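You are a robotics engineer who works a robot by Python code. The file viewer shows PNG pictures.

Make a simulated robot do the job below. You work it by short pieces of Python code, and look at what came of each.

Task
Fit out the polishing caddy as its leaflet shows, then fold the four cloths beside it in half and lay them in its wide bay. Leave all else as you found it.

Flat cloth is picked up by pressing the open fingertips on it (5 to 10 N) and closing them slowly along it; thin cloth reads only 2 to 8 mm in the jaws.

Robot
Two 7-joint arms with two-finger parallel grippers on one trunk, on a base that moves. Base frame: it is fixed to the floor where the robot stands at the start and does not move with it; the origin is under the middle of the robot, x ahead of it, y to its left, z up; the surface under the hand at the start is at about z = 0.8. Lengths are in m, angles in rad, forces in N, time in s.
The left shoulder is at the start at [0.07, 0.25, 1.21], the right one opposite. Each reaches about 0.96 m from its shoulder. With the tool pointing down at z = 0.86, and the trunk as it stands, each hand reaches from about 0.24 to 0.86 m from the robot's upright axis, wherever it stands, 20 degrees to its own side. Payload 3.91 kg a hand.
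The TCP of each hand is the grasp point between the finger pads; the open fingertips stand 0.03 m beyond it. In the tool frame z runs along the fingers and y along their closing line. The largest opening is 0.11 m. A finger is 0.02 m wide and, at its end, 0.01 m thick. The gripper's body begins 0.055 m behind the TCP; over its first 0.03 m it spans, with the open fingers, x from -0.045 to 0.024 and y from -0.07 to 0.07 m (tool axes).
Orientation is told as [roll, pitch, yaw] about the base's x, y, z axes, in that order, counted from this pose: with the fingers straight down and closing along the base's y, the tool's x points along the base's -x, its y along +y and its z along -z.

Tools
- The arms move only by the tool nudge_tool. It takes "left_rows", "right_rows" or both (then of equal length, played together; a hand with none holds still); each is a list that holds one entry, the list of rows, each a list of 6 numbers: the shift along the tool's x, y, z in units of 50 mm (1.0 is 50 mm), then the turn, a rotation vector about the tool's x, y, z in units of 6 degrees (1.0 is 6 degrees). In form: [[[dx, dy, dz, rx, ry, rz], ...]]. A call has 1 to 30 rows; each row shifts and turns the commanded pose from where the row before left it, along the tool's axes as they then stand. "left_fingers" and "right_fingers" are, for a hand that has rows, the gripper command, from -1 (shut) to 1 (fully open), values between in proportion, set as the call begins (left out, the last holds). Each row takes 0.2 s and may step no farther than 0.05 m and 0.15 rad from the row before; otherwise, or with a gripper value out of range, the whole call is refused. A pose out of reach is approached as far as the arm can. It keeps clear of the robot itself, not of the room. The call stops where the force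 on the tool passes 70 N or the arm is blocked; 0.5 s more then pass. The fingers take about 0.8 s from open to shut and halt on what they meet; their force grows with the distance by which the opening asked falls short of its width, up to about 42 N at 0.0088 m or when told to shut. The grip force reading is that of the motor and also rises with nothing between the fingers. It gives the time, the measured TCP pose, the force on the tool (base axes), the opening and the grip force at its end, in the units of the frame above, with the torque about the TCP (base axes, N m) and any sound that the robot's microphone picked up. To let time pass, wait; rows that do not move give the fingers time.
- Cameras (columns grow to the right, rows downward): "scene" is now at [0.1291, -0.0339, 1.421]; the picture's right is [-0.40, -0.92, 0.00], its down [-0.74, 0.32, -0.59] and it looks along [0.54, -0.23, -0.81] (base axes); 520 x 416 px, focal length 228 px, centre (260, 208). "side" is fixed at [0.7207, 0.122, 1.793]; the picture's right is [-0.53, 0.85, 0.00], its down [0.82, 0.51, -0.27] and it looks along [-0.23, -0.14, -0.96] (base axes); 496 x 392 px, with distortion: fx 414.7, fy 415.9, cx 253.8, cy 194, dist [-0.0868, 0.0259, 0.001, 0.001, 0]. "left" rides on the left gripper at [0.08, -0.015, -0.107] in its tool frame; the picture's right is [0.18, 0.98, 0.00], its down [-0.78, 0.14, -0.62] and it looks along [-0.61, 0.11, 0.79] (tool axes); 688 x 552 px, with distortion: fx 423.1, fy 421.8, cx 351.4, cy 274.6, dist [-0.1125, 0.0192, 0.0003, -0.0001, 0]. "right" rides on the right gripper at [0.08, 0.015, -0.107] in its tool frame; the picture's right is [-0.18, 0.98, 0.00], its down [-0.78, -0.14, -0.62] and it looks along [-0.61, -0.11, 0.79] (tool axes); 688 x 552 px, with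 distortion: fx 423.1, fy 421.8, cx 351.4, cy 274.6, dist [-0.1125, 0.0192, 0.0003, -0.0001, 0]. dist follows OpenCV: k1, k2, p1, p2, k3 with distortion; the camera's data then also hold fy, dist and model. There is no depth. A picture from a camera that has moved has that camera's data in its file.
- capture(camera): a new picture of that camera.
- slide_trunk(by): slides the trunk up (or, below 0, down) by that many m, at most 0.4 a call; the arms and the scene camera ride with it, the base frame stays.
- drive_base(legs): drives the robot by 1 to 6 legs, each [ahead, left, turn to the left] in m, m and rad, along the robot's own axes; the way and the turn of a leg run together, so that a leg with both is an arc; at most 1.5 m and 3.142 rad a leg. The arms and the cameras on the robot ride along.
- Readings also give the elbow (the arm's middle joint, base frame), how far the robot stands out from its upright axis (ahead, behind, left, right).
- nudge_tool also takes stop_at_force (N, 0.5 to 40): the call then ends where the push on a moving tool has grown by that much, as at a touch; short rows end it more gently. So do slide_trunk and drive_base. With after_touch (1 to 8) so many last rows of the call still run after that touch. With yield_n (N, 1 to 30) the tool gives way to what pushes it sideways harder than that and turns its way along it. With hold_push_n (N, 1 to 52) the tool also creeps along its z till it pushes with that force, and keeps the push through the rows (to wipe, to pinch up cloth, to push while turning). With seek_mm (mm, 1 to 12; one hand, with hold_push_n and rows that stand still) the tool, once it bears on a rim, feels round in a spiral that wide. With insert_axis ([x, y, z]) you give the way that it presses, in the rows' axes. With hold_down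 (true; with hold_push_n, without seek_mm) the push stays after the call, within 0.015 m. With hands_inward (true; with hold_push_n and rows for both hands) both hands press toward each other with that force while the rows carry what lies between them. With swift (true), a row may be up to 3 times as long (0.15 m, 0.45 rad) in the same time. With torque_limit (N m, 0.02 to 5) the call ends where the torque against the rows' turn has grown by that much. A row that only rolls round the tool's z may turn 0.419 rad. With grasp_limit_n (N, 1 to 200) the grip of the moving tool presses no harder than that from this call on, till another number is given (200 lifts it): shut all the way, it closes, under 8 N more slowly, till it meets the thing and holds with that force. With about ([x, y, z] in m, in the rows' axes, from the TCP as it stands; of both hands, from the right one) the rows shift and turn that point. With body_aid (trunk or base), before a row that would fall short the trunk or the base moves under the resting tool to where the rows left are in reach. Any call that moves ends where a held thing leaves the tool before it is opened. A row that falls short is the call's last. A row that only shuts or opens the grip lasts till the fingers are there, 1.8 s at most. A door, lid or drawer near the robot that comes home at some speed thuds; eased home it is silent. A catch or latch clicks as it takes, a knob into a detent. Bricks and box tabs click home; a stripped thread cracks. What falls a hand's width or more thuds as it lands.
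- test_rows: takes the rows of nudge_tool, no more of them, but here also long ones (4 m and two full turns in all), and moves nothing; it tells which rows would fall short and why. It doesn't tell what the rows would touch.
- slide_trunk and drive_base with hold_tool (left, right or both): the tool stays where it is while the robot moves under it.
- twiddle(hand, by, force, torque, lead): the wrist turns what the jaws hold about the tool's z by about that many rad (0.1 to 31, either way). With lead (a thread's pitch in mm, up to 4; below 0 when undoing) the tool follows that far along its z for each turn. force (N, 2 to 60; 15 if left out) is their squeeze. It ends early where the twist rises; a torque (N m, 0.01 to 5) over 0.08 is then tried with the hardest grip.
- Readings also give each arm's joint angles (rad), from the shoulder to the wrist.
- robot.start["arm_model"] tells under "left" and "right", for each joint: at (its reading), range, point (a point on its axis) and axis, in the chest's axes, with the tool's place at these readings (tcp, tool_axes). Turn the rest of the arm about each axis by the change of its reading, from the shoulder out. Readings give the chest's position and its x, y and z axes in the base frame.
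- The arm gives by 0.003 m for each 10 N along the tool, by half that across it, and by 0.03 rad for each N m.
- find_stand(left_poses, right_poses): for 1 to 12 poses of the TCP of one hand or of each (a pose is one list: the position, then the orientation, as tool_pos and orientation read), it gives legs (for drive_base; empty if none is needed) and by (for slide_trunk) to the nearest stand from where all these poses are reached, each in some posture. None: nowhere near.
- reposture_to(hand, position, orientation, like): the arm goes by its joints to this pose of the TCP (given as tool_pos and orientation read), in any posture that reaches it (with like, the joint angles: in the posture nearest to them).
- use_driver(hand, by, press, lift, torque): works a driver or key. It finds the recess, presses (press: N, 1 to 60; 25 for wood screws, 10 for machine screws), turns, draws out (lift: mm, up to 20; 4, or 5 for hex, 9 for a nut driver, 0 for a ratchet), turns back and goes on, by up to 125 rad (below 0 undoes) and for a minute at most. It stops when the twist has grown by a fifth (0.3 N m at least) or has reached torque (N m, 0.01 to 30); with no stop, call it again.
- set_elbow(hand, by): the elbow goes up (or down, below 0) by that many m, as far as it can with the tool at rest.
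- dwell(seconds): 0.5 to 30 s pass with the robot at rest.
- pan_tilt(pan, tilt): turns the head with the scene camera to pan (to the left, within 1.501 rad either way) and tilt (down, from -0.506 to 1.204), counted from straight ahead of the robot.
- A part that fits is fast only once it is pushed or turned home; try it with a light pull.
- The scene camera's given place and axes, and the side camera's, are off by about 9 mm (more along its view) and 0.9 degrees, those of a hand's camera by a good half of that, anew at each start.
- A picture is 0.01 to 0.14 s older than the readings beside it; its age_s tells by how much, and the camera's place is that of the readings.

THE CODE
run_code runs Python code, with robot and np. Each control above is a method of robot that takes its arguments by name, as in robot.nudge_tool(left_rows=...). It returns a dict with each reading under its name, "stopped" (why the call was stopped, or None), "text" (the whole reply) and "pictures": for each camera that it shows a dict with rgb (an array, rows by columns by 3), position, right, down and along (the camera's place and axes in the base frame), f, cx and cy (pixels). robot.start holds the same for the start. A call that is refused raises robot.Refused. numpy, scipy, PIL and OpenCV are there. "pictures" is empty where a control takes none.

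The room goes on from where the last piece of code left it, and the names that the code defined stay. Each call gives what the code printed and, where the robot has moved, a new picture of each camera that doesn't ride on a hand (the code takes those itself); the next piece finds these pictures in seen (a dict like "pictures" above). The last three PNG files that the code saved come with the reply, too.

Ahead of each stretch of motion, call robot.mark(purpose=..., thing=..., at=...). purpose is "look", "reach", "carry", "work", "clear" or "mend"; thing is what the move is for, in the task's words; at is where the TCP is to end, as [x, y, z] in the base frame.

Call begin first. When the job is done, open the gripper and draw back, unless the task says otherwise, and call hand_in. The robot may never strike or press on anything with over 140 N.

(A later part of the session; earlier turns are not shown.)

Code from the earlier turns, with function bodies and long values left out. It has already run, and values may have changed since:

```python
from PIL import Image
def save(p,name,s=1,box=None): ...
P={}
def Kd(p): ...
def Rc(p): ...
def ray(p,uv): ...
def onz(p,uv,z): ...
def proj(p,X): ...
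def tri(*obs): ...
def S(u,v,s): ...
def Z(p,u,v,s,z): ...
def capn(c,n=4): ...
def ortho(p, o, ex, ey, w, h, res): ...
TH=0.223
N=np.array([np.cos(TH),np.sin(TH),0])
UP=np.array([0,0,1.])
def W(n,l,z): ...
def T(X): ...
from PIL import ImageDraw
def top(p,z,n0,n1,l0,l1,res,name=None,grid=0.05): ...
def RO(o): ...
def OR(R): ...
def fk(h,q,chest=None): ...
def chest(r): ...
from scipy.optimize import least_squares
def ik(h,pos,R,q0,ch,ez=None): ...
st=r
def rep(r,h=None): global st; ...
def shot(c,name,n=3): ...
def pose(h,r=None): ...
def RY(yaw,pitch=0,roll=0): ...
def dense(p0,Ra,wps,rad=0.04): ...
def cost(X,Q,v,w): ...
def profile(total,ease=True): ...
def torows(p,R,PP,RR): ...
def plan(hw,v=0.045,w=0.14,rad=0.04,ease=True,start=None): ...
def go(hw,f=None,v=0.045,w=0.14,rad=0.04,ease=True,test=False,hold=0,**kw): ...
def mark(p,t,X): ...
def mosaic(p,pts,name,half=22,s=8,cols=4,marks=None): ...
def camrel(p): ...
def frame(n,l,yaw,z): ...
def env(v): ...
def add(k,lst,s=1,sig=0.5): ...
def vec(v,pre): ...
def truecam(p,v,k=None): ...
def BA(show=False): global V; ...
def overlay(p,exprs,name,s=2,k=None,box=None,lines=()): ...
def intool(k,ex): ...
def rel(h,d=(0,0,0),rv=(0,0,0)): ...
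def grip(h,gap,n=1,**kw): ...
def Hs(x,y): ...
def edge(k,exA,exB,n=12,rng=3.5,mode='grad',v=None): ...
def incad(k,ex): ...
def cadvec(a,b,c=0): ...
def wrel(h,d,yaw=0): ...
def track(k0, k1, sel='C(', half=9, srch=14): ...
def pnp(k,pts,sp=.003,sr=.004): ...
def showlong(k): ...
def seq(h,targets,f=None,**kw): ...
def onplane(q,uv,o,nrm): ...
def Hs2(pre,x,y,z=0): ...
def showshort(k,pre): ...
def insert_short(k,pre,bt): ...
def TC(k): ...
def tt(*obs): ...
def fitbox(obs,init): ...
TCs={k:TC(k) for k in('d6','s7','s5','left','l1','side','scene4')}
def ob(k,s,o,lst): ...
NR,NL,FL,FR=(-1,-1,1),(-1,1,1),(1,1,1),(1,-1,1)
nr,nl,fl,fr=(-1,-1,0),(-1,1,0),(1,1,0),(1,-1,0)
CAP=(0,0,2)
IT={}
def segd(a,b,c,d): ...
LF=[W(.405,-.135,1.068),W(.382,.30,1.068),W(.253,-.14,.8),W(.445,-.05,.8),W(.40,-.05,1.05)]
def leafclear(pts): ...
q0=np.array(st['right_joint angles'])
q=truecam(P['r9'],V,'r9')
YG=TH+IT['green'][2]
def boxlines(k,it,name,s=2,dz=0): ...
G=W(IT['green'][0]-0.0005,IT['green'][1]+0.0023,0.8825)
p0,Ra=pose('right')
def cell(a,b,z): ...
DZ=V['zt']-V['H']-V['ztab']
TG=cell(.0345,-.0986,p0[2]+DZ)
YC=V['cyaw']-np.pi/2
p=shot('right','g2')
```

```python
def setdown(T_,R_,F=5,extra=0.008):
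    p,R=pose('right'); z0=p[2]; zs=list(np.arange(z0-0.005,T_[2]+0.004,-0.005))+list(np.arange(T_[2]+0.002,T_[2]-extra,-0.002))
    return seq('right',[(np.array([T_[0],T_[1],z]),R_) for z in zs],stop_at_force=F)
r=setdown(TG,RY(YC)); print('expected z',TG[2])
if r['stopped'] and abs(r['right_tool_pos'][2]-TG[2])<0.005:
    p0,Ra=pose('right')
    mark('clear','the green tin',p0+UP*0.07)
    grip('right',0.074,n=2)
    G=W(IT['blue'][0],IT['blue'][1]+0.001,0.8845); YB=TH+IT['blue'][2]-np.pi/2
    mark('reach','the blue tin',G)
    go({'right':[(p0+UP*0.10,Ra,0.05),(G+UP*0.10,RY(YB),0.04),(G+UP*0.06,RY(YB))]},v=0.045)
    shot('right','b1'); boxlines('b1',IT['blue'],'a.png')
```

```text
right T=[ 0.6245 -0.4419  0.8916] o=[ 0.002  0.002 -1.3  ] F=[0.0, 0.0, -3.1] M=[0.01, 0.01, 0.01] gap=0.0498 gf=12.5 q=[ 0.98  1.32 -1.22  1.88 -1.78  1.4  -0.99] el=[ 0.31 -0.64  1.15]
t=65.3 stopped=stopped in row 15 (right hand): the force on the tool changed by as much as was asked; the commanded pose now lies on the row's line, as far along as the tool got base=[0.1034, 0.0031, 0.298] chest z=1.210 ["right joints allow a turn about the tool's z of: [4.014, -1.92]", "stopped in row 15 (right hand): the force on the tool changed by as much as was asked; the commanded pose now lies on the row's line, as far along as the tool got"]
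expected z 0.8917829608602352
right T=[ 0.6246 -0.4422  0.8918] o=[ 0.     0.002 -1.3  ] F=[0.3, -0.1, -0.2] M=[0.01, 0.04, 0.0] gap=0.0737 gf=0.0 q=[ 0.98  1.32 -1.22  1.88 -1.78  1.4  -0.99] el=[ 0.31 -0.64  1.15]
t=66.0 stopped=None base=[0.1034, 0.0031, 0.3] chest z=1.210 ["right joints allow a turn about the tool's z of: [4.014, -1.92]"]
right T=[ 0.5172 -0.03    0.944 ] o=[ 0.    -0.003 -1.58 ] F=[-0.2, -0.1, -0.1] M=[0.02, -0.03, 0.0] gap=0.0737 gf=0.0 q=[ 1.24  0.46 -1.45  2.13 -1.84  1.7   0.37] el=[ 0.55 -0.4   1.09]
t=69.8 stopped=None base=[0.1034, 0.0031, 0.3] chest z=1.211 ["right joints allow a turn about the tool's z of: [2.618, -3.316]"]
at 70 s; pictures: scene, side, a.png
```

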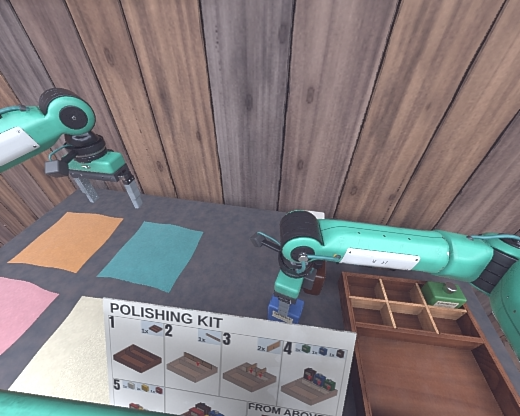

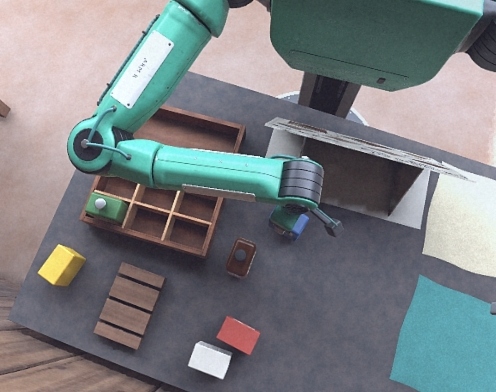

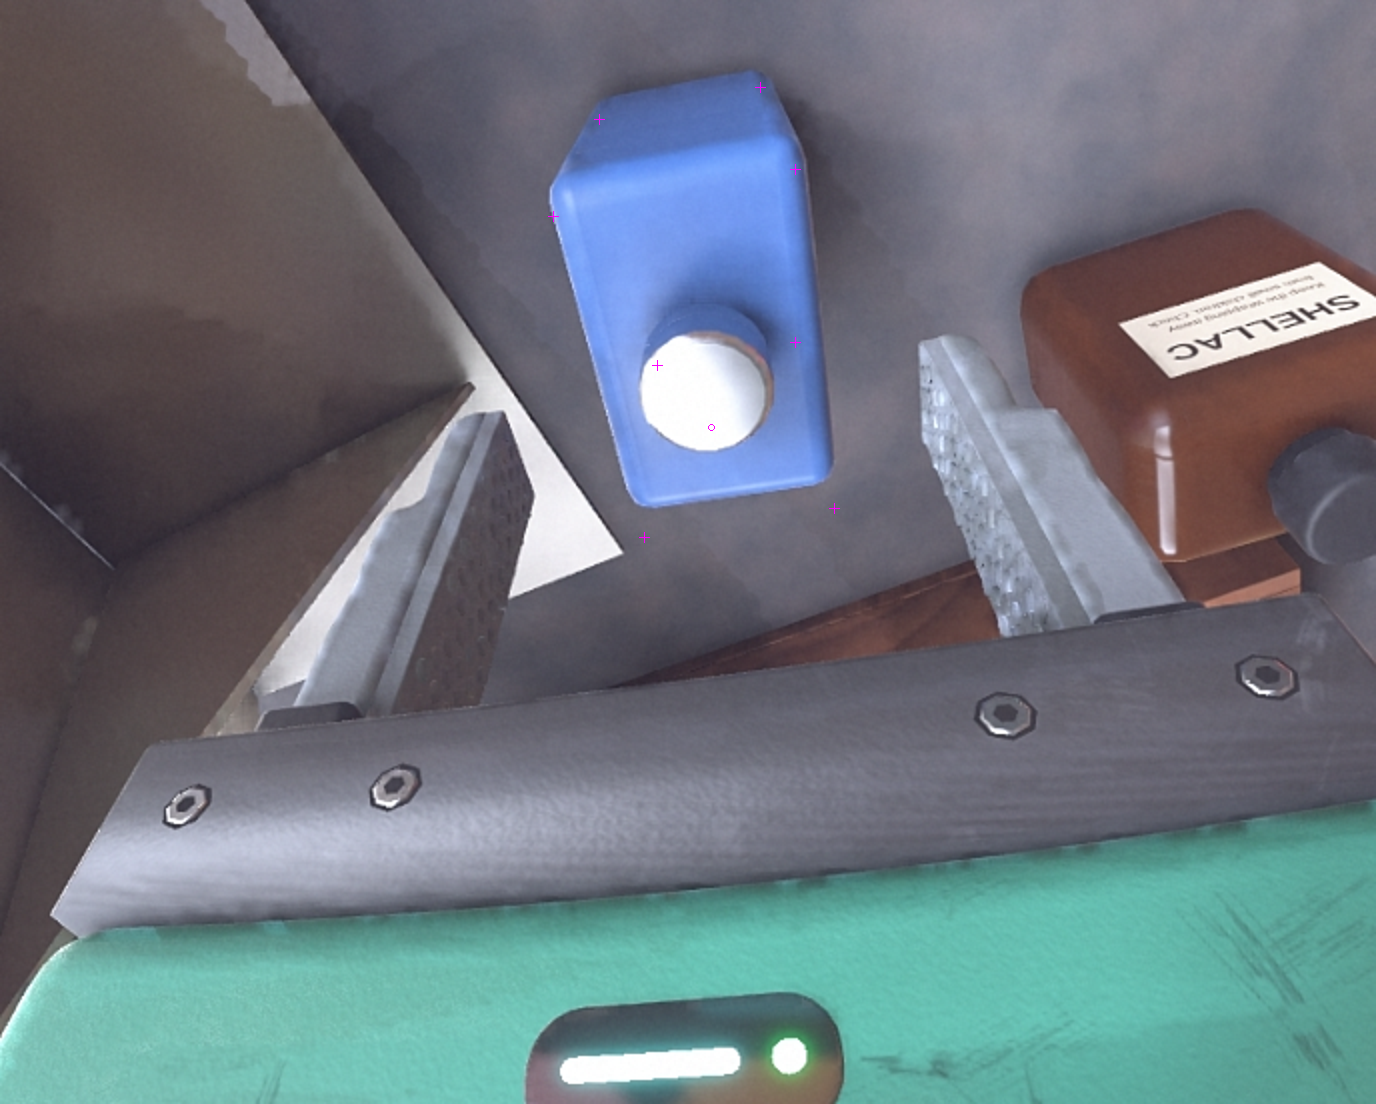

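```python
def refit(nm,k,lst,w=1.):
    TCs[k]=truecam(P[k],V,None); x0=IT[nm].copy()
    obs=ob(k,2,(0,0),lst)
    def f(x):
        n,l,yaw,ha,hb,zt,zc=x;B=frame(n,l,TH+yaw,0);r=[]
        for kk,u,v,(a,b,c) in obs:
            r+=list((proj(TCs[k],B(a*ha,b*hb,{1:zt,0:V['ztab'],2:zc}[c]))[0]-[u,v])/2.5)
        return np.r_[r,(x-x0)/np.array([.004,.004,.03,.0015,.0015,.004,.004])]
    s=least_squares(f,x0); IT[nm]=s.x; print(nm,x0,'->',s.x,(s.fun[:-7]*2.5).round(1))
refit('blue','b1',[(707,390,CAP),(600,99,nl),(766,68,fl),(550,180,NL),(800,132,FL),(636,509,NR),(834,481,FR)])
```

```text
blue [ 0.5156 -0.0321 -0.2286  0.0228  0.0386  0.8897  0.9108] -> [ 0.5177 -0.0264 -0.2423  0.0233  0.0383  0.8874  0.9079] [ 1.2  0.9 -1.8 -1.2 -0.8 -1.2  0.2  0.1 -0.1  1.7  0.6  0.1 -0.1 -0. ]
at 70 s; pictures: none, as the robot has not moved
```

```python
G=W(IT['blue'][0],IT['blue'][1],0.8845); YB=TH+IT['blue'][2]-np.pi/2
mark('reach','the blue tin',G)
go({'right':[(G+UP*0.03,RY(YB)),(G,RY(YB))]},v=0.025)
grip('right',0,grasp_limit_n=15)
p0,Ra=pose('right')
TG=cell(.0345,0,p0[2]+DZ)
mark('carry','the blue tin',TG)
go({'right':[(p0+UP*0.085+N*0.008,Ra,0.05),(W(0.535,-0.2,p0[2]+0.095),RY(-1.42),0.08),(TG+UP*0.085,RY(YC),0.025),(TG+UP*0.058,RY(YC))]},v=0.04)
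p=shot('right','b2'); overlay(p,['C(D,c-t)','C(t,c-t)','C(D,-c+t)','C(t,-c+t)','C(-D,c-s)','C(-D,-c-s)'],'a.png',s=1);
```

```text
right T=[ 0.518  -0.0274  0.8845] o=[-0.003  0.002 -1.586] F=[-0.3, -0.1, -0.1] M=[0.01, -0.03, 0.0] gap=0.0737 gf=0.0 q=[ 1.15  0.46 -1.52  2.07 -1.97  1.62  0.34] el=[ 0.53 -0.4   1.06]
t=71.0 stopped=None base=[0.1034, 0.0031, 0.3] chest z=1.211 ["right joints allow a turn about the tool's z of: [2.793, -3.491]"]
right T=[ 0.5174 -0.0268  0.885 ] o=[-0.002 -0.004 -1.586] F=[-1.0, 0.6, 1.6] M=[0.01, -0.08, 0.0] gap=0.0498 gf=12.0 q=[ 1.16  0.45 -1.52  2.07 -1.96  1.63  0.34] el=[ 0.53 -0.4   1.06]
t=73.0 stopped=None base=[0.1034, 0.0031, 0.3] chest z=1.211 ["right joints allow a turn about the tool's z of: [2.793, -3.491]"]
right T=[ 0.6186 -0.3437  0.9509] o=[ 0.002  0.005 -1.309] F=[0.0, 0.2, -3.1] M=[-0.01, 0.02, 0.0] gap=0.0498 gf=12.3 q=[ 1.21  1.2  -1.33  2.03 -1.73  1.53 -0.72] el=[ 0.37 -0.62  1.16]
t=76.7 stopped=None base=[0.1034, 0.0031, 0.3] chest z=1.211 ["right joints allow a turn about the tool's z of: [3.665, -2.269]"]
at 77 s; pictures: scene, side, a.png
```

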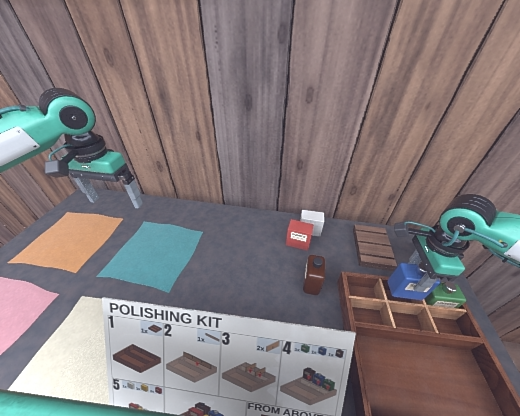

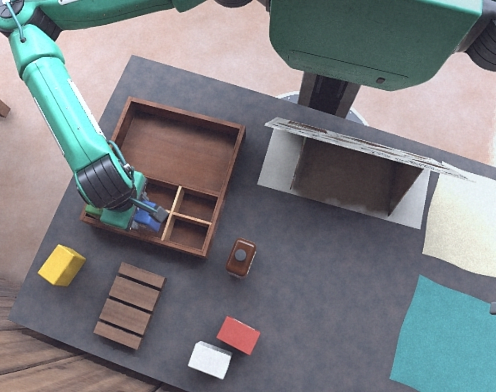

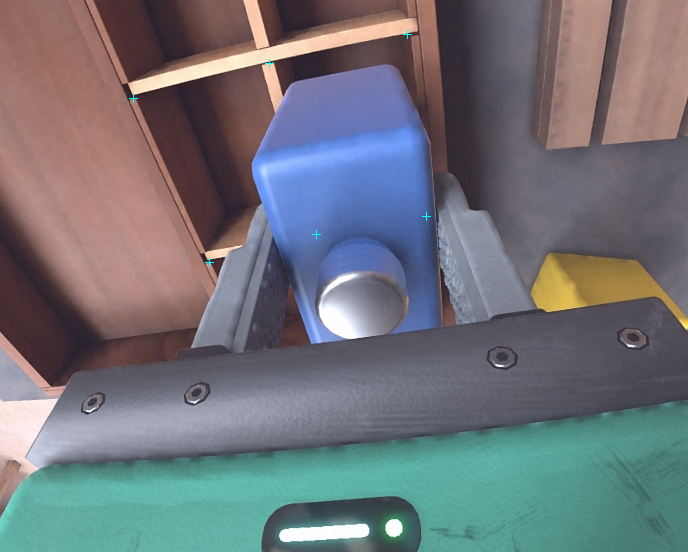

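```python
r=setdown(TG,RY(YC)); print('expected z',TG[2])
if r['stopped'] and abs(r['right_tool_pos'][2]-TG[2])<0.005:
    p0,Ra=pose('right')
    mark('clear','the blue tin',p0+UP*0.07)
    grip('right',0.074,n=2)
    G=W(IT['brown'][0]+.001,IT['brown'][1]+0.003,0.89); YB=TH+IT['brown'][2]
    mark('reach','the brown bottle',G)
    p,R=pose('right')
    go({'right':[(p0+UP*0.085,Ra,0.04),(G+UP*0.09,RY(YB),0.03),(G+UP*0.062,RY(YB))]},v=0.045)
    shot('right','br1'); boxlines('br1',IT['brown'],'a.png')
```

```text
right T=[ 0.6204 -0.3431  0.8932] o=[ 0.    -0.003 -1.294] F=[-0.1, 0.4, -3.3] M=[-0.05, 0.0, 0.0] gap=0.0498 gf=12.2 q=[ 1.12  1.17 -1.37  1.98 -1.82  1.44 -0.74] el=[ 0.37 -0.61  1.14]
t=80.3 stopped=stopped in row 16 (right hand): the force on the tool changed by as much as was asked; the commanded pose now lies on the row's line, as far along as the tool got base=[0.1034, 0.0031, 0.298] chest z=1.211 ["right joints allow a turn about the tool's z of: [3.665, -2.269]", "stopped in row 16 (right hand): the force on the tool changed by as much as was asked; the commanded pose now lies on the row's line, as far along as the tool got"]
expected z 0.8950829608602352
right T=[ 0.6204 -0.3431  0.8935] o=[ 0.    -0.003 -1.294] F=[0.0, 0.1, -0.3] M=[-0.01, 0.0, 0.0] gap=0.0737 gf=0.1 q=[ 1.12  1.17 -1.37  1.98 -1.82  1.44 -0.74] el=[ 0.37 -0.61  1.14]
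t=81.1 stopped=None base=[0.1034, 0.0031, 0.3] chest z=1.211 ["right joints allow a turn about the tool's z of: [3.665, -2.269]"]
right T=[ 0.6355 -0.1034  0.9518] o=[ 0.    -0.004  0.183] F=[-0.3, 0.3, -0.4] M=[-0.04, -0.04, 0.0] gap=0.0737 gf=0.0 q=[ 1.3   0.62 -1.42  1.91 -1.79  1.63 -1.77] el=[ 0.53 -0.46  1.12]
t=85.3 stopped=None base=[0.1034, 0.0031, 0.3] chest z=1.211 ["right joints allow a turn about the tool's z of: [4.887, -1.222]"]
at 85 s; pictures: scene, side, a.png
```

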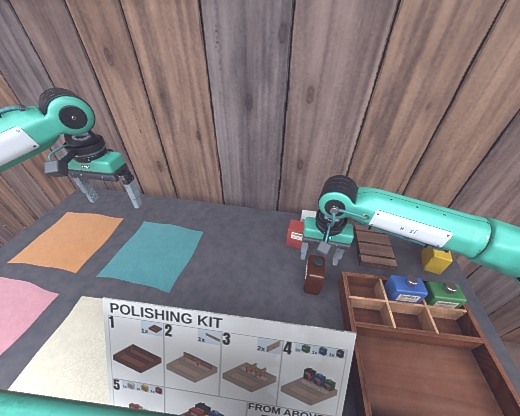

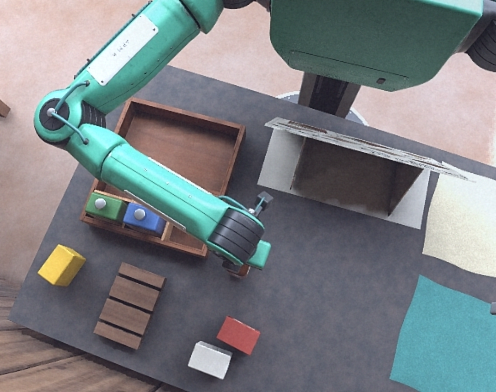

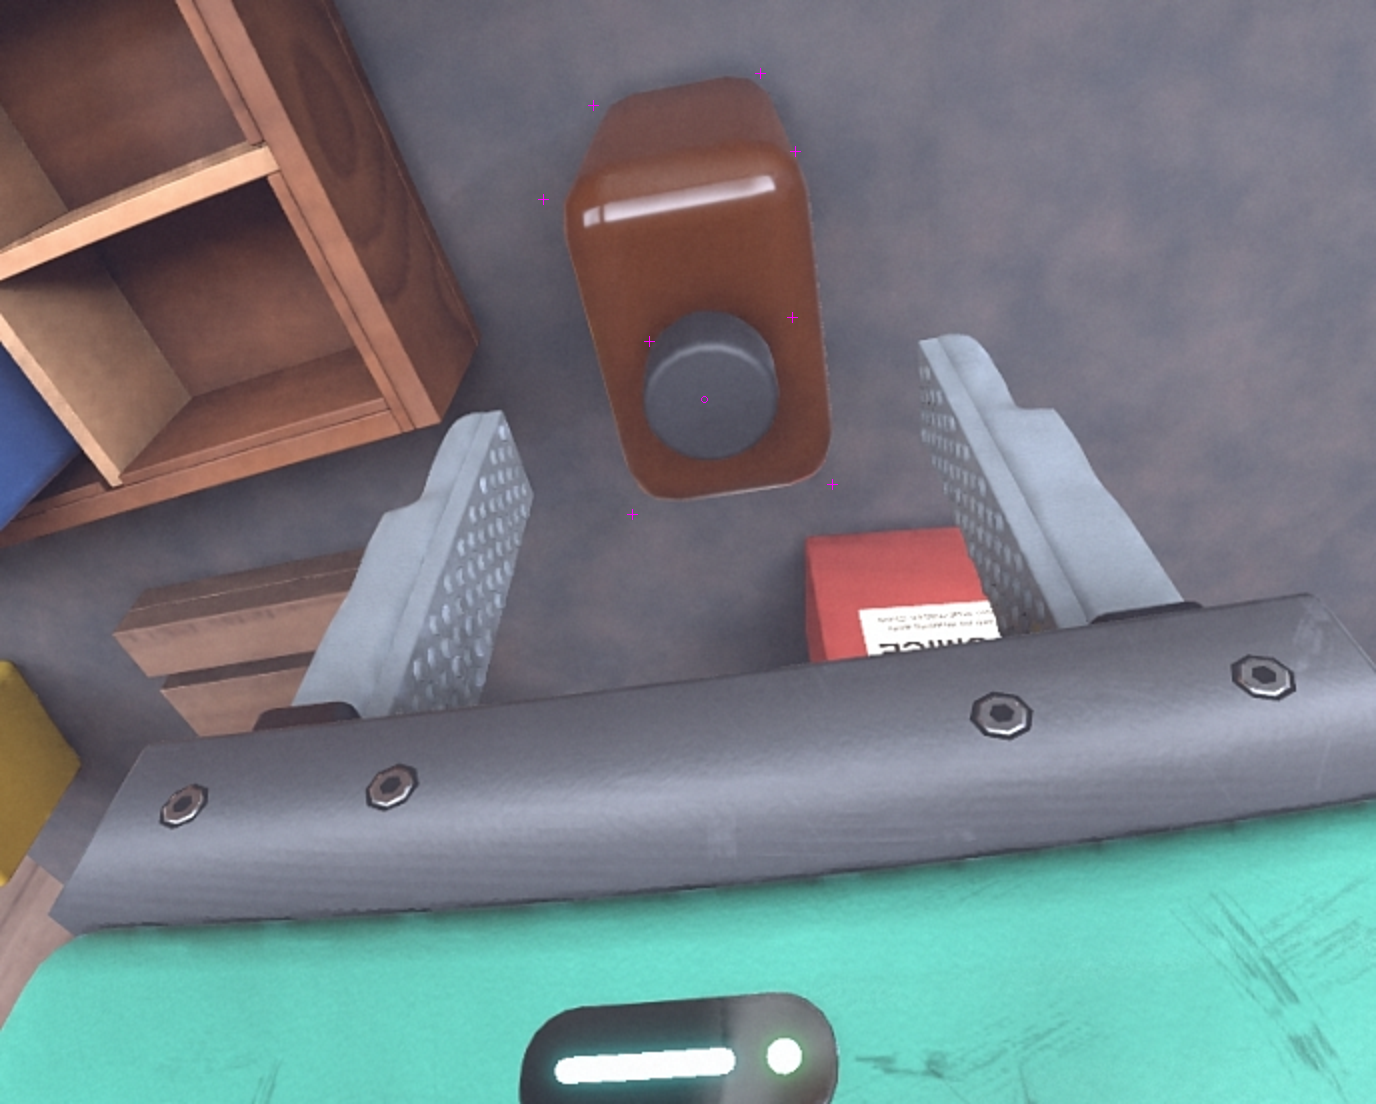

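```python
G=W(0.635,-0.1037,0.888); YB=TH+IT['brown'][2]
mark('reach','the brown bottle',G)
go({'right':[(G,RY(YB))]},v=0.025)
grip('right',0,grasp_limit_n=15)
p0,Ra=pose('right')
TG=cell(.0345,.0986,p0[2]+DZ)
mark('carry','the brown bottle',TG)
go({'right':[(p0+UP*0.092,RY(YB-0.3),0.04),(TG+UP*0.085,RY(YC),0.025),(TG+UP*0.058,RY(YC))]},v=0.04)
p=shot('right','br2'); overlay(p,['C(D,Wi)','C(t,Wi)','C(D,c+t)','C(t,c+t)','C(-D,c-s)','C(-D,Wi)'],'a.png',s=1);
```

```text
right T=[ 0.6344 -0.1028  0.8883] o=[0.002 0.002 0.185] F=[0.1, -0.2, 0.2] M=[0.03, 0.02, 0.0] gap=0.0737 gf=0.1 q=[ 1.21  0.62 -1.47  1.87 -1.88  1.55 -1.79] el=[ 0.52 -0.46  1.1 ]
t=86.7 stopped=None base=[0.1034, 0.0031, 0.3] chest z=1.211 ["right joints allow a turn about the tool's z of: [5.061, -1.222]"]
right T=[ 0.6343 -0.1036  0.8886] o=[0.    0.002 0.183] F=[-0.2, -0.6, 1.4] M=[-0.16, -0.15, -0.05] gap=0.0498 gf=12.3 q=[ 1.22  0.62 -1.47  1.87 -1.88  1.55 -1.79] el=[ 0.52 -0.46  1.1 ]
t=89.0 stopped=None base=[0.1034, 0.0031, 0.298] chest z=1.211 ["right joints allow a turn about the tool's z of: [5.061, -1.222]"]
right T=[ 0.6158 -0.245   0.9553] o=[-0.002  0.    -1.302] F=[-0.3, 0.3, -4.1] M=[-0.04, -0.04, 0.0] gap=0.0498 gf=12.3 q=[ 1.2   0.98 -1.3   2.06 -1.77  1.63 -0.49] el=[ 0.43 -0.57  1.13]
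t=92.6 stopped=None base=[0.1034, 0.0031, 0.298] chest z=1.211 ["right joints allow a turn about the tool's z of: [3.491, -2.443]"]
at 93 s; pictures: scene, side, a.png
```

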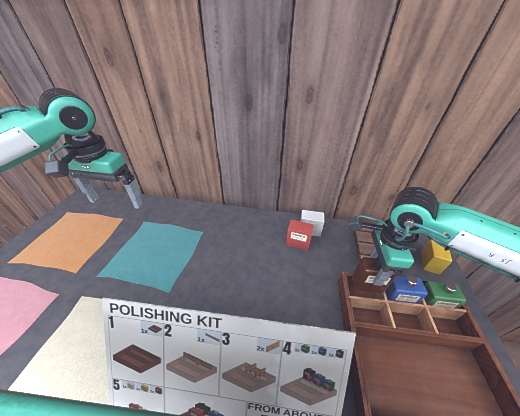

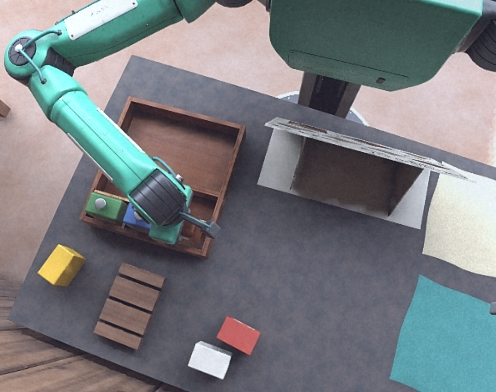

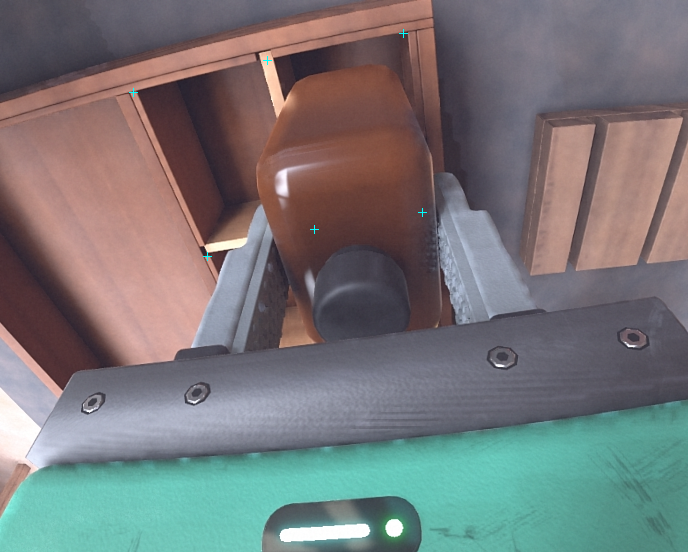

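```python
TG=cell(.0355,.0986,TG[2])
r=setdown(TG,RY(YC)); print('expected z',TG[2])
if r['stopped'] and abs(r['right_tool_pos'][2]-TG[2])<0.005:
    p0,Ra=pose('right')
    mark('clear','the brown bottle',p0+UP*0.07)
    grip('right',0.074,n=2)
    G=W(IT['white'][0]+.001,IT['white'][1]+0.002,0.882); YB=TH+IT['white'][2]
    mark('reach','the white block',G)
    go({'right':[(p0+UP*0.085,Ra,0.04),(G+UP*0.085,RY(YB),0.03),(G+UP*0.05,RY(YB))]},v=0.045,f=0.104)
    shot('right','w1'); boxlines('w1',IT['white'],'a.png')
```

```text
right T=[ 0.6157 -0.2439  0.897 ] o=[-0.002 -0.002 -1.302] F=[-0.1, 0.4, -3.6] M=[-0.05, -0.01, 0.0] gap=0.0498 gf=12.1 q=[ 1.11  0.96 -1.34  2.02 -1.88  1.54 -0.51] el=[ 0.43 -0.57  1.11]
t=96.3 stopped=stopped in row 16 (right hand): the force on the tool changed by as much as was asked; the commanded pose now lies on the row's line, as far along as the tool got base=[0.1034, 0.0031, 0.298] chest z=1.211 ["right joints allow a turn about the tool's z of: [3.665, -2.443]", "stopped in row 16 (right hand): the force on the tool changed by as much as was asked; the commanded pose now lies on the row's line, as far along as the tool got"]
expected z 0.8986829608602351
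right T=[ 0.616  -0.2437  0.8969] o=[-0.002 -0.002 -1.302] F=[-0.2, 0.3, 0.1] M=[-0.03, -0.02, 0.0] gap=0.0737 gf=0.0 q=[ 1.11  0.96 -1.34  2.02 -1.88  1.54 -0.51] el=[ 0.43 -0.57  1.11]
t=97.0 stopped=None base=[0.1034, 0.0031, 0.3] chest z=1.211 ["right joints allow a turn about the tool's z of: [3.665, -2.443]"]
right T=[ 0.8612 -0.0946  0.9332] o=[0.005 0.    0.208] F=[-0.4, 0.3, -0.2] M=[-0.04, -0.06, 0.0] gap=0.1037 gf=0.1 q=[ 1.37  0.3  -1.4   0.99 -1.79  1.55 -2.37] el=[ 0.57 -0.34  1.14]
t=100.7 stopped=None base=[0.1034, 0.0031, 0.298] chest z=1.212 ["right joints allow a turn about the tool's z of: [5.76, -0.524]"]
at 101 s; pictures: scene, side, a.png
```

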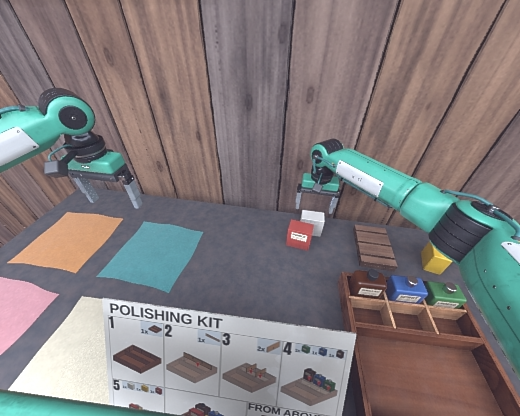

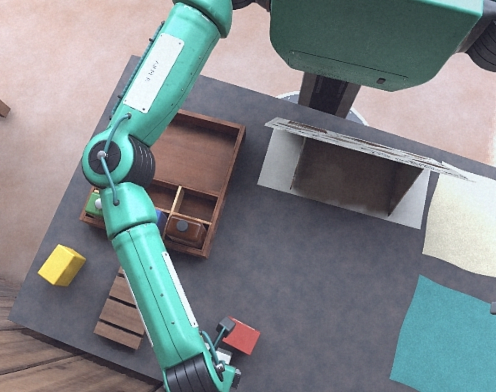

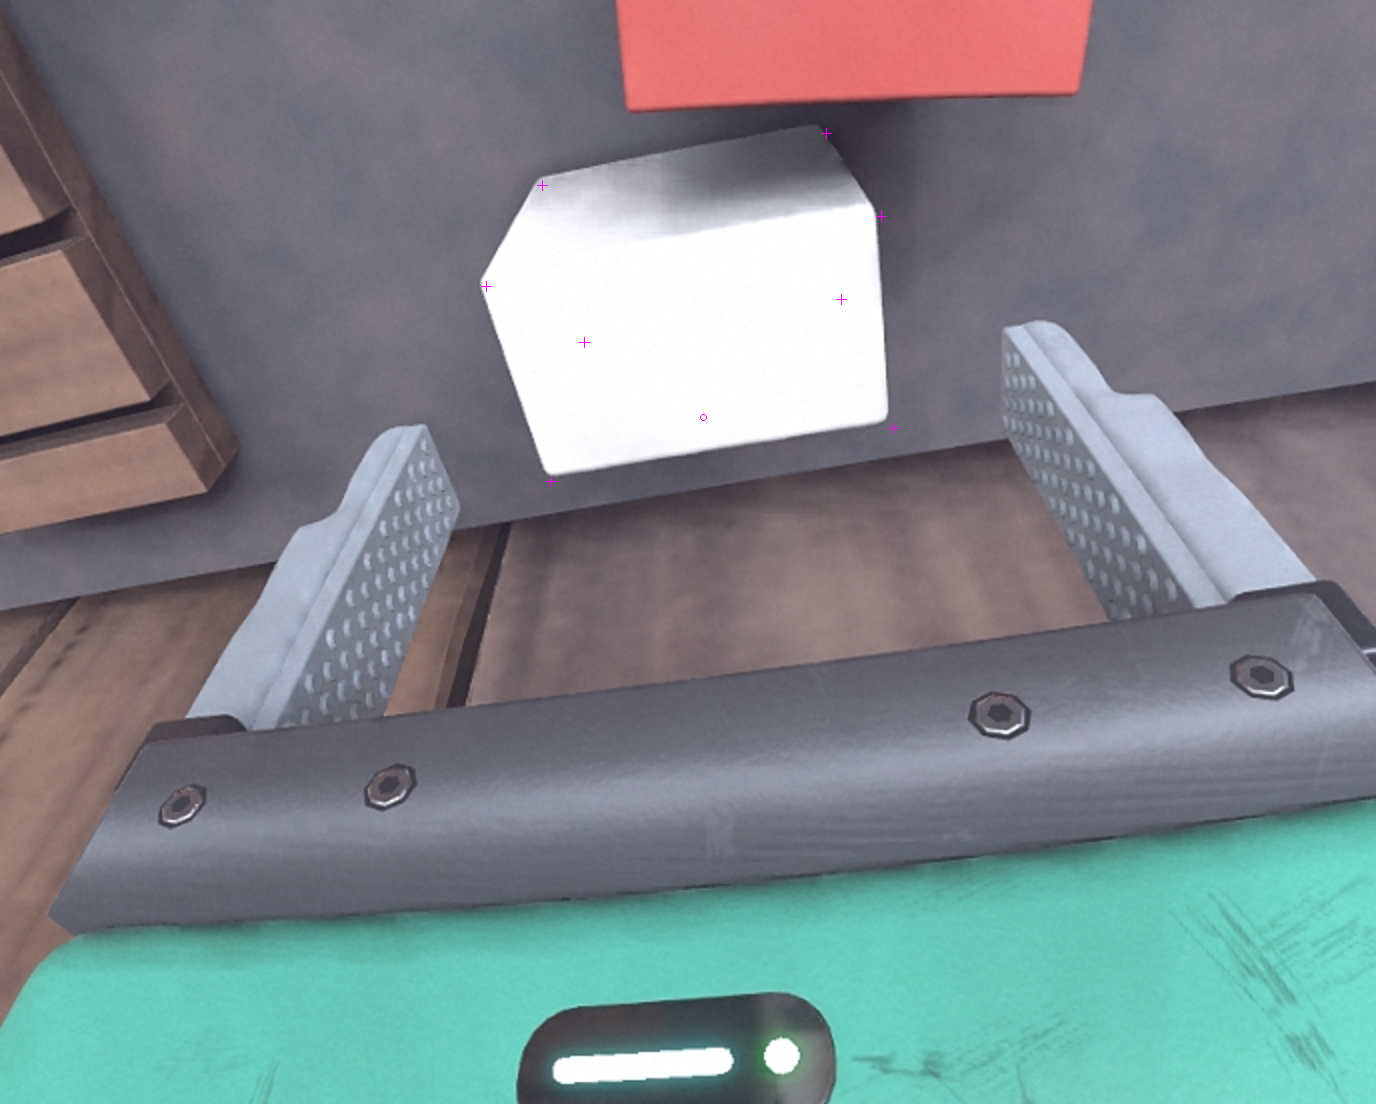

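```python
refit('white','w1',[(539,178,nr),(820,123,nl),(479,281,NR),(876,202,NL),(888,420,FL),(546,476,FR)])
G=W(IT['white'][0],IT['white'][1],0.882); YB=TH+IT['white'][2]
mark('reach','the white block',G)
go({'right':[(G+UP*.025,RY(YB)),(G,RY(YB))]},v=0.025)
grip('right',0,grasp_limit_n=12)
p0,Ra=pose('right'); YF=V['cyaw']
TG=cell(-.034,-.1006,p0[2]+DZ-0.001)
mark('carry','the white block',TG)
go({'right':[(p0+UP*0.15,Ra,0.09),(TG+UP*0.145,RY(YF),0.035),(TG+UP*0.06,RY(YF))]},v=0.04)
p=shot('right','w2'); overlay(p,['C(-D,-Wi)','C(-t,-Wi)','C(-D,-c-t)','C(-t,-c-t)','C(-D,c-s)','C(-Do,-Wi)'],'a.png',s=2);
```

```text
white [ 0.861  -0.0967 -0.02    0.024   0.0396  0.8749  0.9   ] -> [ 0.8586 -0.0974 -0.0109  0.024   0.0394  0.8757  0.9   ] [-0.9  0.4  0.4  0.1 -0.1 -1.2 -0.5  1.   0.7 -0.1  0.6  0.1]
right T=[ 0.8589 -0.096   0.882 ] o=[-0.005 -0.002  0.207] F=[-0.2, 0.1, 0.1] M=[-0.02, -0.02, 0.01] gap=0.1037 gf=0.1 q=[ 1.31  0.28 -1.43  0.95 -1.82  1.48 -2.39] el=[ 0.57 -0.33  1.11]
t=102.2 stopped=None base=[0.1034, 0.0031, 0.3] chest z=1.212 ["right joints allow a turn about the tool's z of: [5.76, -0.524]"]
right T=[ 0.8589 -0.0971  0.8827] o=[-0.005  0.     0.207] F=[0.3, 0.0, 0.0] M=[-0.06, -0.03, -0.02] gap=0.0798 gf=11.0 q=[ 1.31  0.28 -1.43  0.95 -1.82  1.48 -2.39] el=[ 0.57 -0.33  1.11]
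t=104.2 stopped=None base=[0.1034, 0.0031, 0.3] chest z=1.212 ["right joints allow a turn about the tool's z of: [5.76, -0.524]"]
right T=[ 0.5567 -0.4477  0.9483] o=[ 0.003 -0.003  0.272] F=[-0.2, 0.1, -1.2] M=[-0.01, -0.02, 0.0] gap=0.0798 gf=10.8 q=[ 1.16  1.52 -1.35  2.11 -1.69  1.41 -2.52] el=[ 0.26 -0.66  1.2 ]
t=108.9 stopped=None base=[0.1034, 0.0031, 0.3] chest z=1.211 ["right joints allow a turn about the tool's z of: [5.411, -0.349]"]
at 109 s; pictures: scene, side, a.png
```

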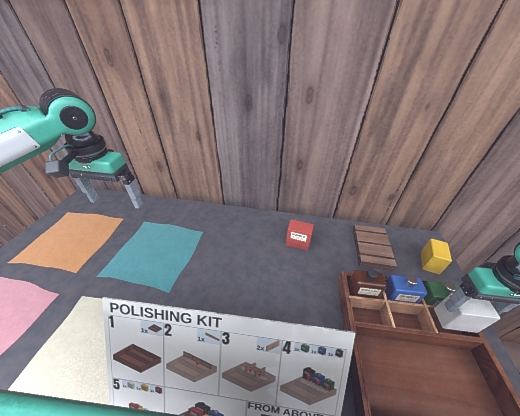

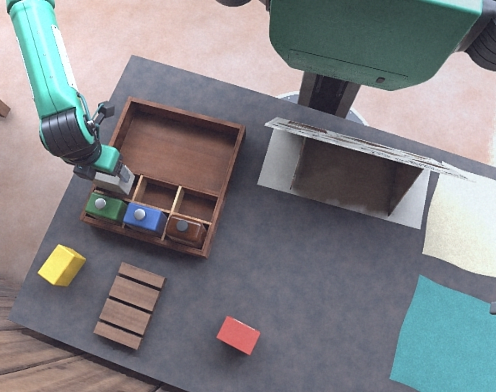

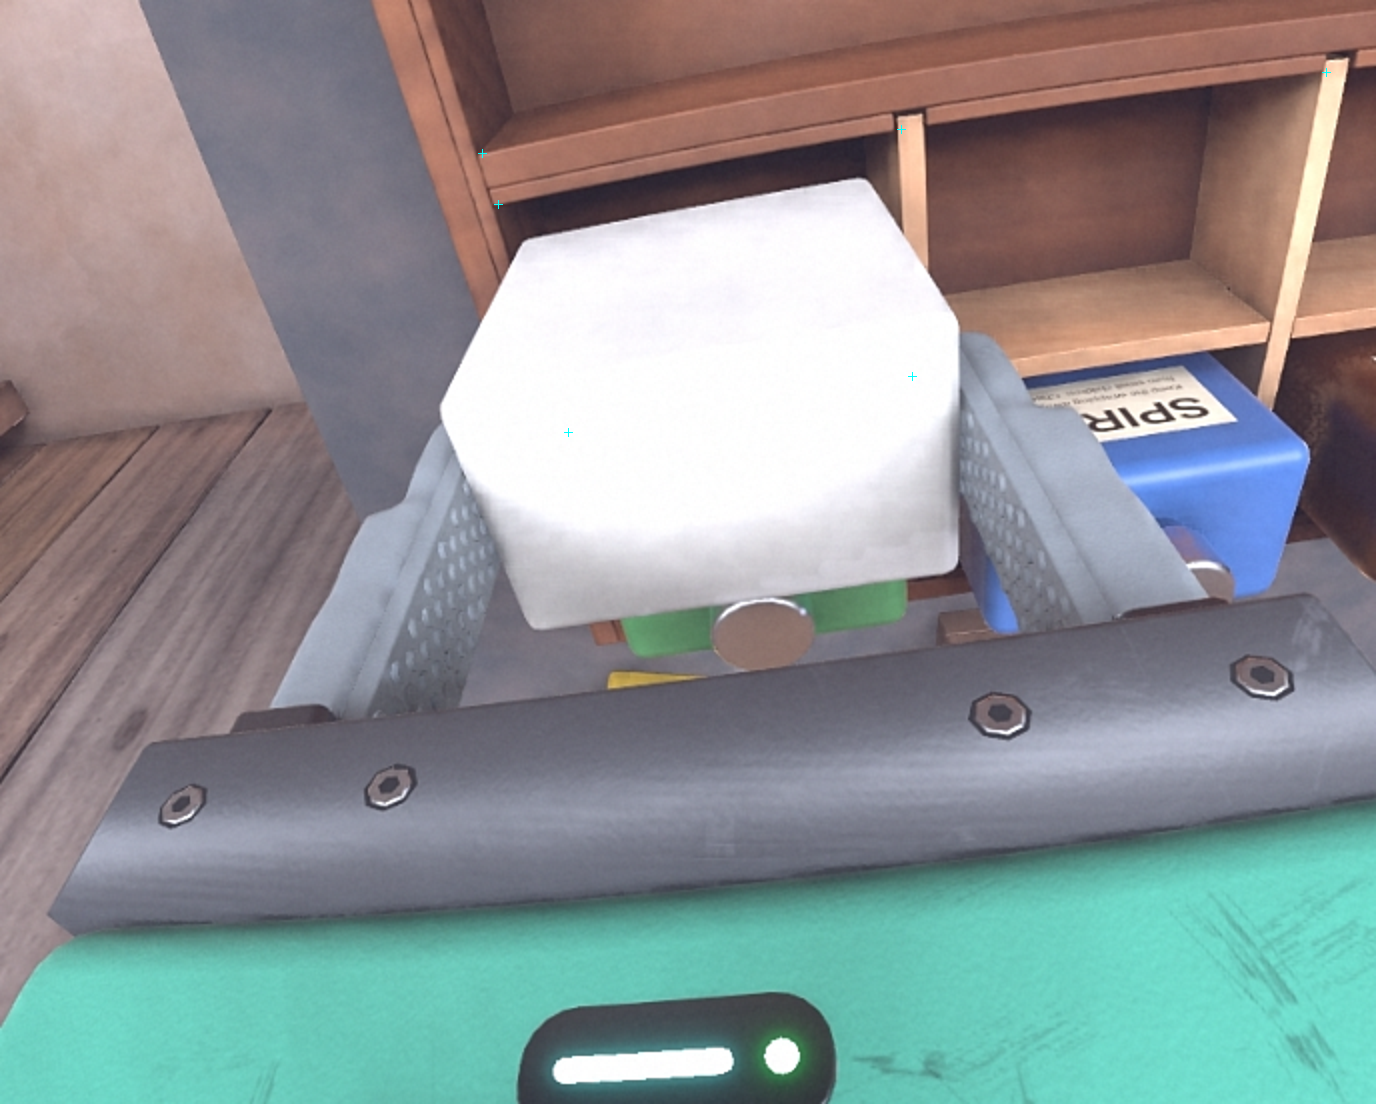

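```python
def cadco(X):
    C=env(V)['C'];o=C(0,0);return np.array([(X-o)@(C(1,0)-o),(X-o)@(C(0,1)-o),X[2]-o[2]])
q=truecam(P['w2'],V,None); zb=st['right_tool_pos'][2]-(0.8827-V['ztab'])
cs=[cadco(onz(q,S(*uv,2),zb)) for uv in((521,240),(865,177))]; print(cs)
assert cs[0][1]>-.1435 and cs[1][1]<-.055 and -.063<cs[0][0]<-.053
r=setdown(TG,RY(YF)); print('expected z',TG[2])
if r['stopped'] and abs(r['right_tool_pos'][2]-TG[2])<0.005:
    p0,Ra=pose('right')
    mark('clear','the white block',p0+UP*0.07)
    grip('right',0.104,n=2)
    G=W(IT['yellow'][0],IT['yellow'][1],0.882); YB=TH+IT['yellow'][2]-np.pi/2
    mark('reach','the yellow block',G)
    go({'right':[(p0+UP*0.09,Ra,0.04),(G+UP*0.085,RY(YB),0.03),(G+UP*0.05,RY(YB))]},v=0.045)
    shot('right','y1'); boxlines('y1',IT['yellow'],'a.png')
```

```text
[array([-0.0578, -0.1404,  0.0074]), array([-0.0578, -0.0621,  0.0074])]
right T=[ 0.5562 -0.4472  0.8931] o=[ 0.002 -0.003  0.274] F=[0.5, 0.2, -0.2] M=[-0.09, -0.02, 0.02] gap=0.0798 gf=11.3 q=[ 1.06  1.48 -1.4   2.07 -1.78  1.29 -2.5 ] el=[ 0.27 -0.66  1.19]
t=112.2 stopped=stopped in row 14 (right hand): the force on the tool changed by as much as was asked; the commanded pose now lies on the row's line, as far along as the tool got base=[0.1034, 0.0031, 0.298] chest z=1.211 ["right joints allow a turn about the tool's z of: [5.411, -0.349]", "stopped in row 14 (right hand): the force on the tool changed by as much as was asked; the commanded pose now lies on the row's line, as far along as the tool got"]
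expected z 0.8917829608602352
right T=[ 0.5562 -0.4475  0.8932] o=[ 0.002 -0.003  0.274] F=[0.1, 0.2, 0.2] M=[-0.03, 0.01, 0.0] gap=0.1037 gf=0.1 q=[ 1.06  1.48 -1.4   2.07 -1.78  1.3  -2.5 ] el=[ 0.27 -0.66  1.19]
t=113.0 stopped=None base=[0.1034, 0.0031, 0.3] chest z=1.211 ["right joints allow a turn about the tool's z of: [5.411, -0.349]"]
right T=[ 0.7833 -0.4967  0.9309] o=[ 0.     0.    -1.587] F=[0.0, 0.1, 0.1] M=[-0.01, 0.0, 0.0] gap=0.1037 gf=0.1 q=[ 1.21  1.03 -1.24  1.28 -1.75  1.53 -1.04] el=[ 0.42 -0.58  1.14]
t=117.2 stopped=None base=[0.1034, 0.0031, 0.3] chest z=1.212 ["right joints allow a turn about the tool's z of: [4.014, -1.92]"]
at 117 s; pictures: scene, side, a.png
```

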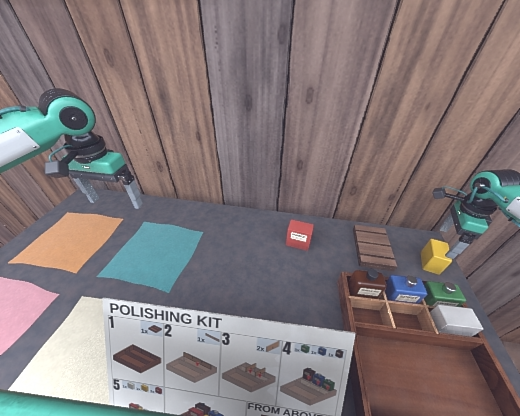

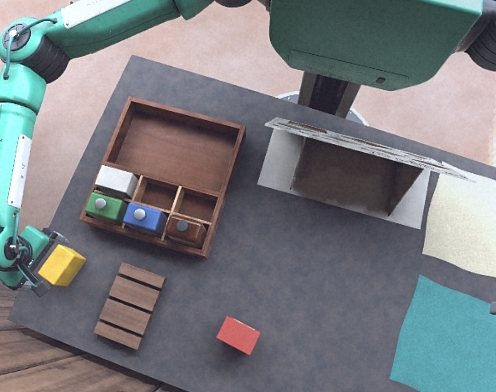

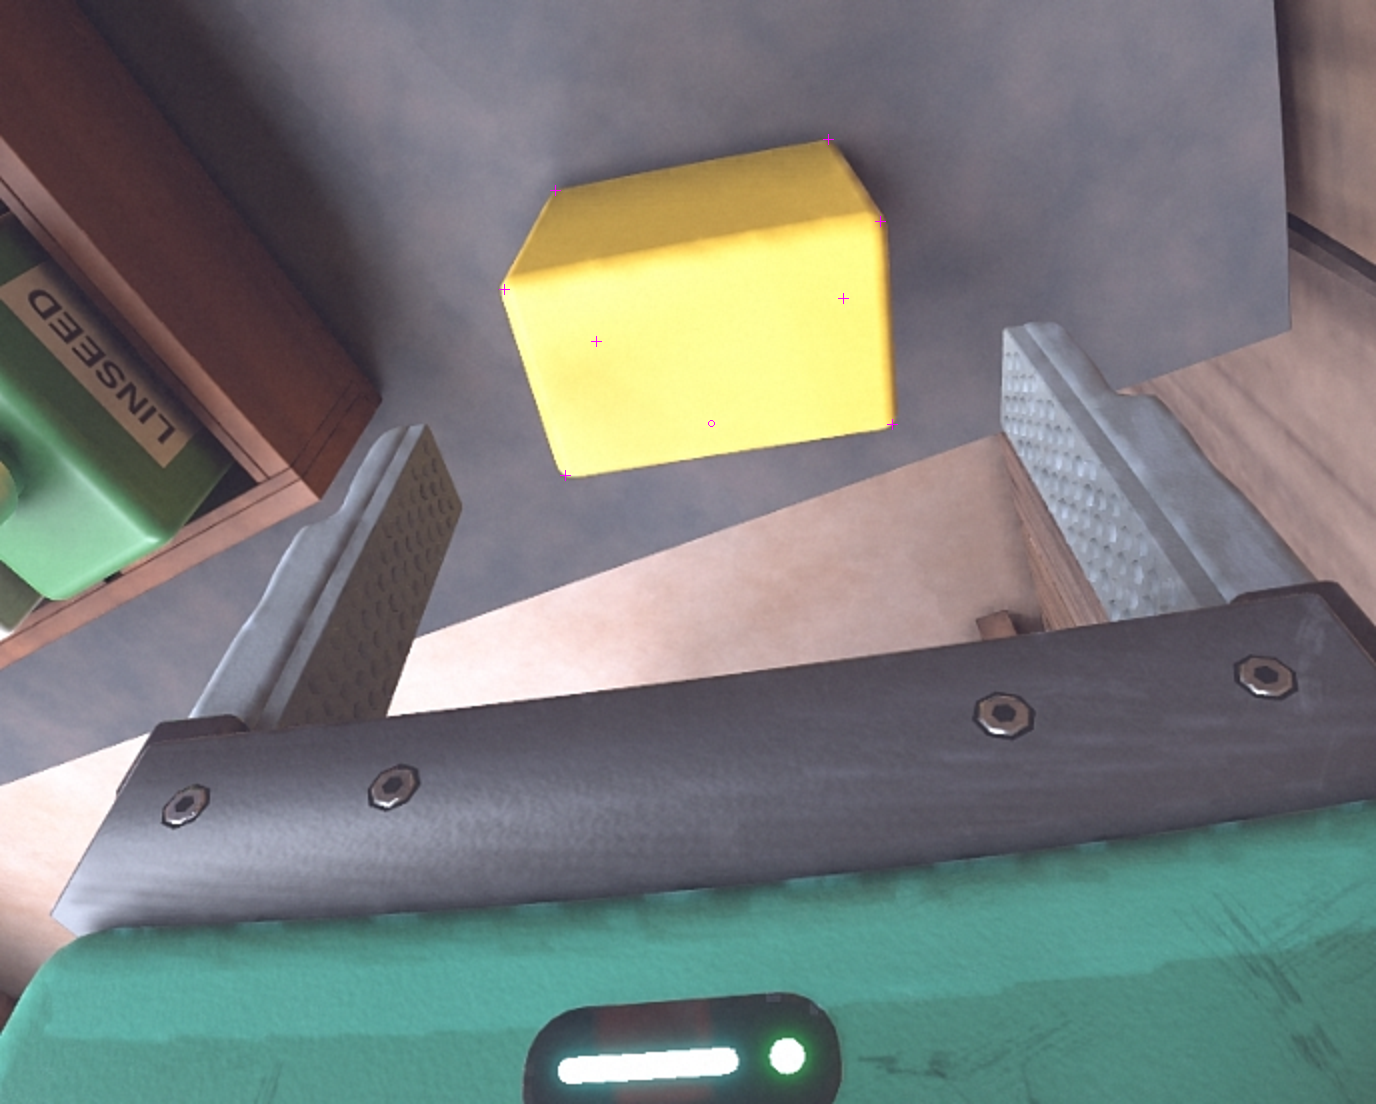

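```python
G=W(IT['yellow'][0],IT['yellow'][1],0.882); YB=TH+IT['yellow'][2]-np.pi/2
mark('reach','the yellow block',G)
go({'right':[(G,RY(YB))]},v=0.025)
grip('right',0,grasp_limit_n=12)
p0,Ra=pose('right')
TG=cell(-.034,0,p0[2]+DZ)
mark('carry','the yellow block',TG)
go({'right':[(p0+UP*0.15,RY(YB+.3),0.05),(TG+UP*0.145,RY(YF),0.035),(TG+UP*0.06,RY(YF))]},v=0.04)
p=shot('right','y2'); overlay(p,['C(-D,-c+t)','C(-D,c-t)','C(-D,Wi)','C(-D,-Wi)'],'a.png',s=2);
```

```text
right T=[ 0.7826 -0.4967  0.8827] o=[ 0.     0.    -1.587] F=[-0.1, 0.5, 0.6] M=[-0.06, -0.01, -0.01] gap=0.1037 gf=0.0 q=[ 1.16  1.02 -1.29  1.24 -1.75  1.44 -1.05] el=[ 0.42 -0.58  1.13]
t=118.5 stopped=None base=[0.1034, 0.0031, 0.3] chest z=1.211 ["right joints allow a turn about the tool's z of: [4.014, -1.92]"]
right T=[ 0.7825 -0.497   0.8823] o=[-0.007  0.    -1.587] F=[-0.6, 0.1, 0.1] M=[-0.03, 0.01, -0.02] gap=0.0798 gf=11.4 q=[ 1.16  1.01 -1.29  1.23 -1.75  1.44 -1.06] el=[ 0.42 -0.58  1.13]
t=120.4 stopped=None base=[0.1034, 0.0031, 0.3] chest z=1.211 ["right joints allow a turn about the tool's z of: [4.014, -1.92]"]
right T=[ 0.5512 -0.3461  0.9513] o=[-0.007  0.     0.267] F=[0.3, 0.0, -2.6] M=[0.0, 0.03, 0.01] gap=0.0798 gf=11.4 q=[ 1.16  1.32 -1.33  2.23 -1.75  1.51 -2.21] el=[ 0.32 -0.64  1.17]
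t=124.8 stopped=None base=[0.1034, 0.0031, 0.298] chest z=1.211 ["right joints allow a turn about the tool's z of: [5.236, -0.698]"]
at 125 s; pictures: scene, side, a.png
```

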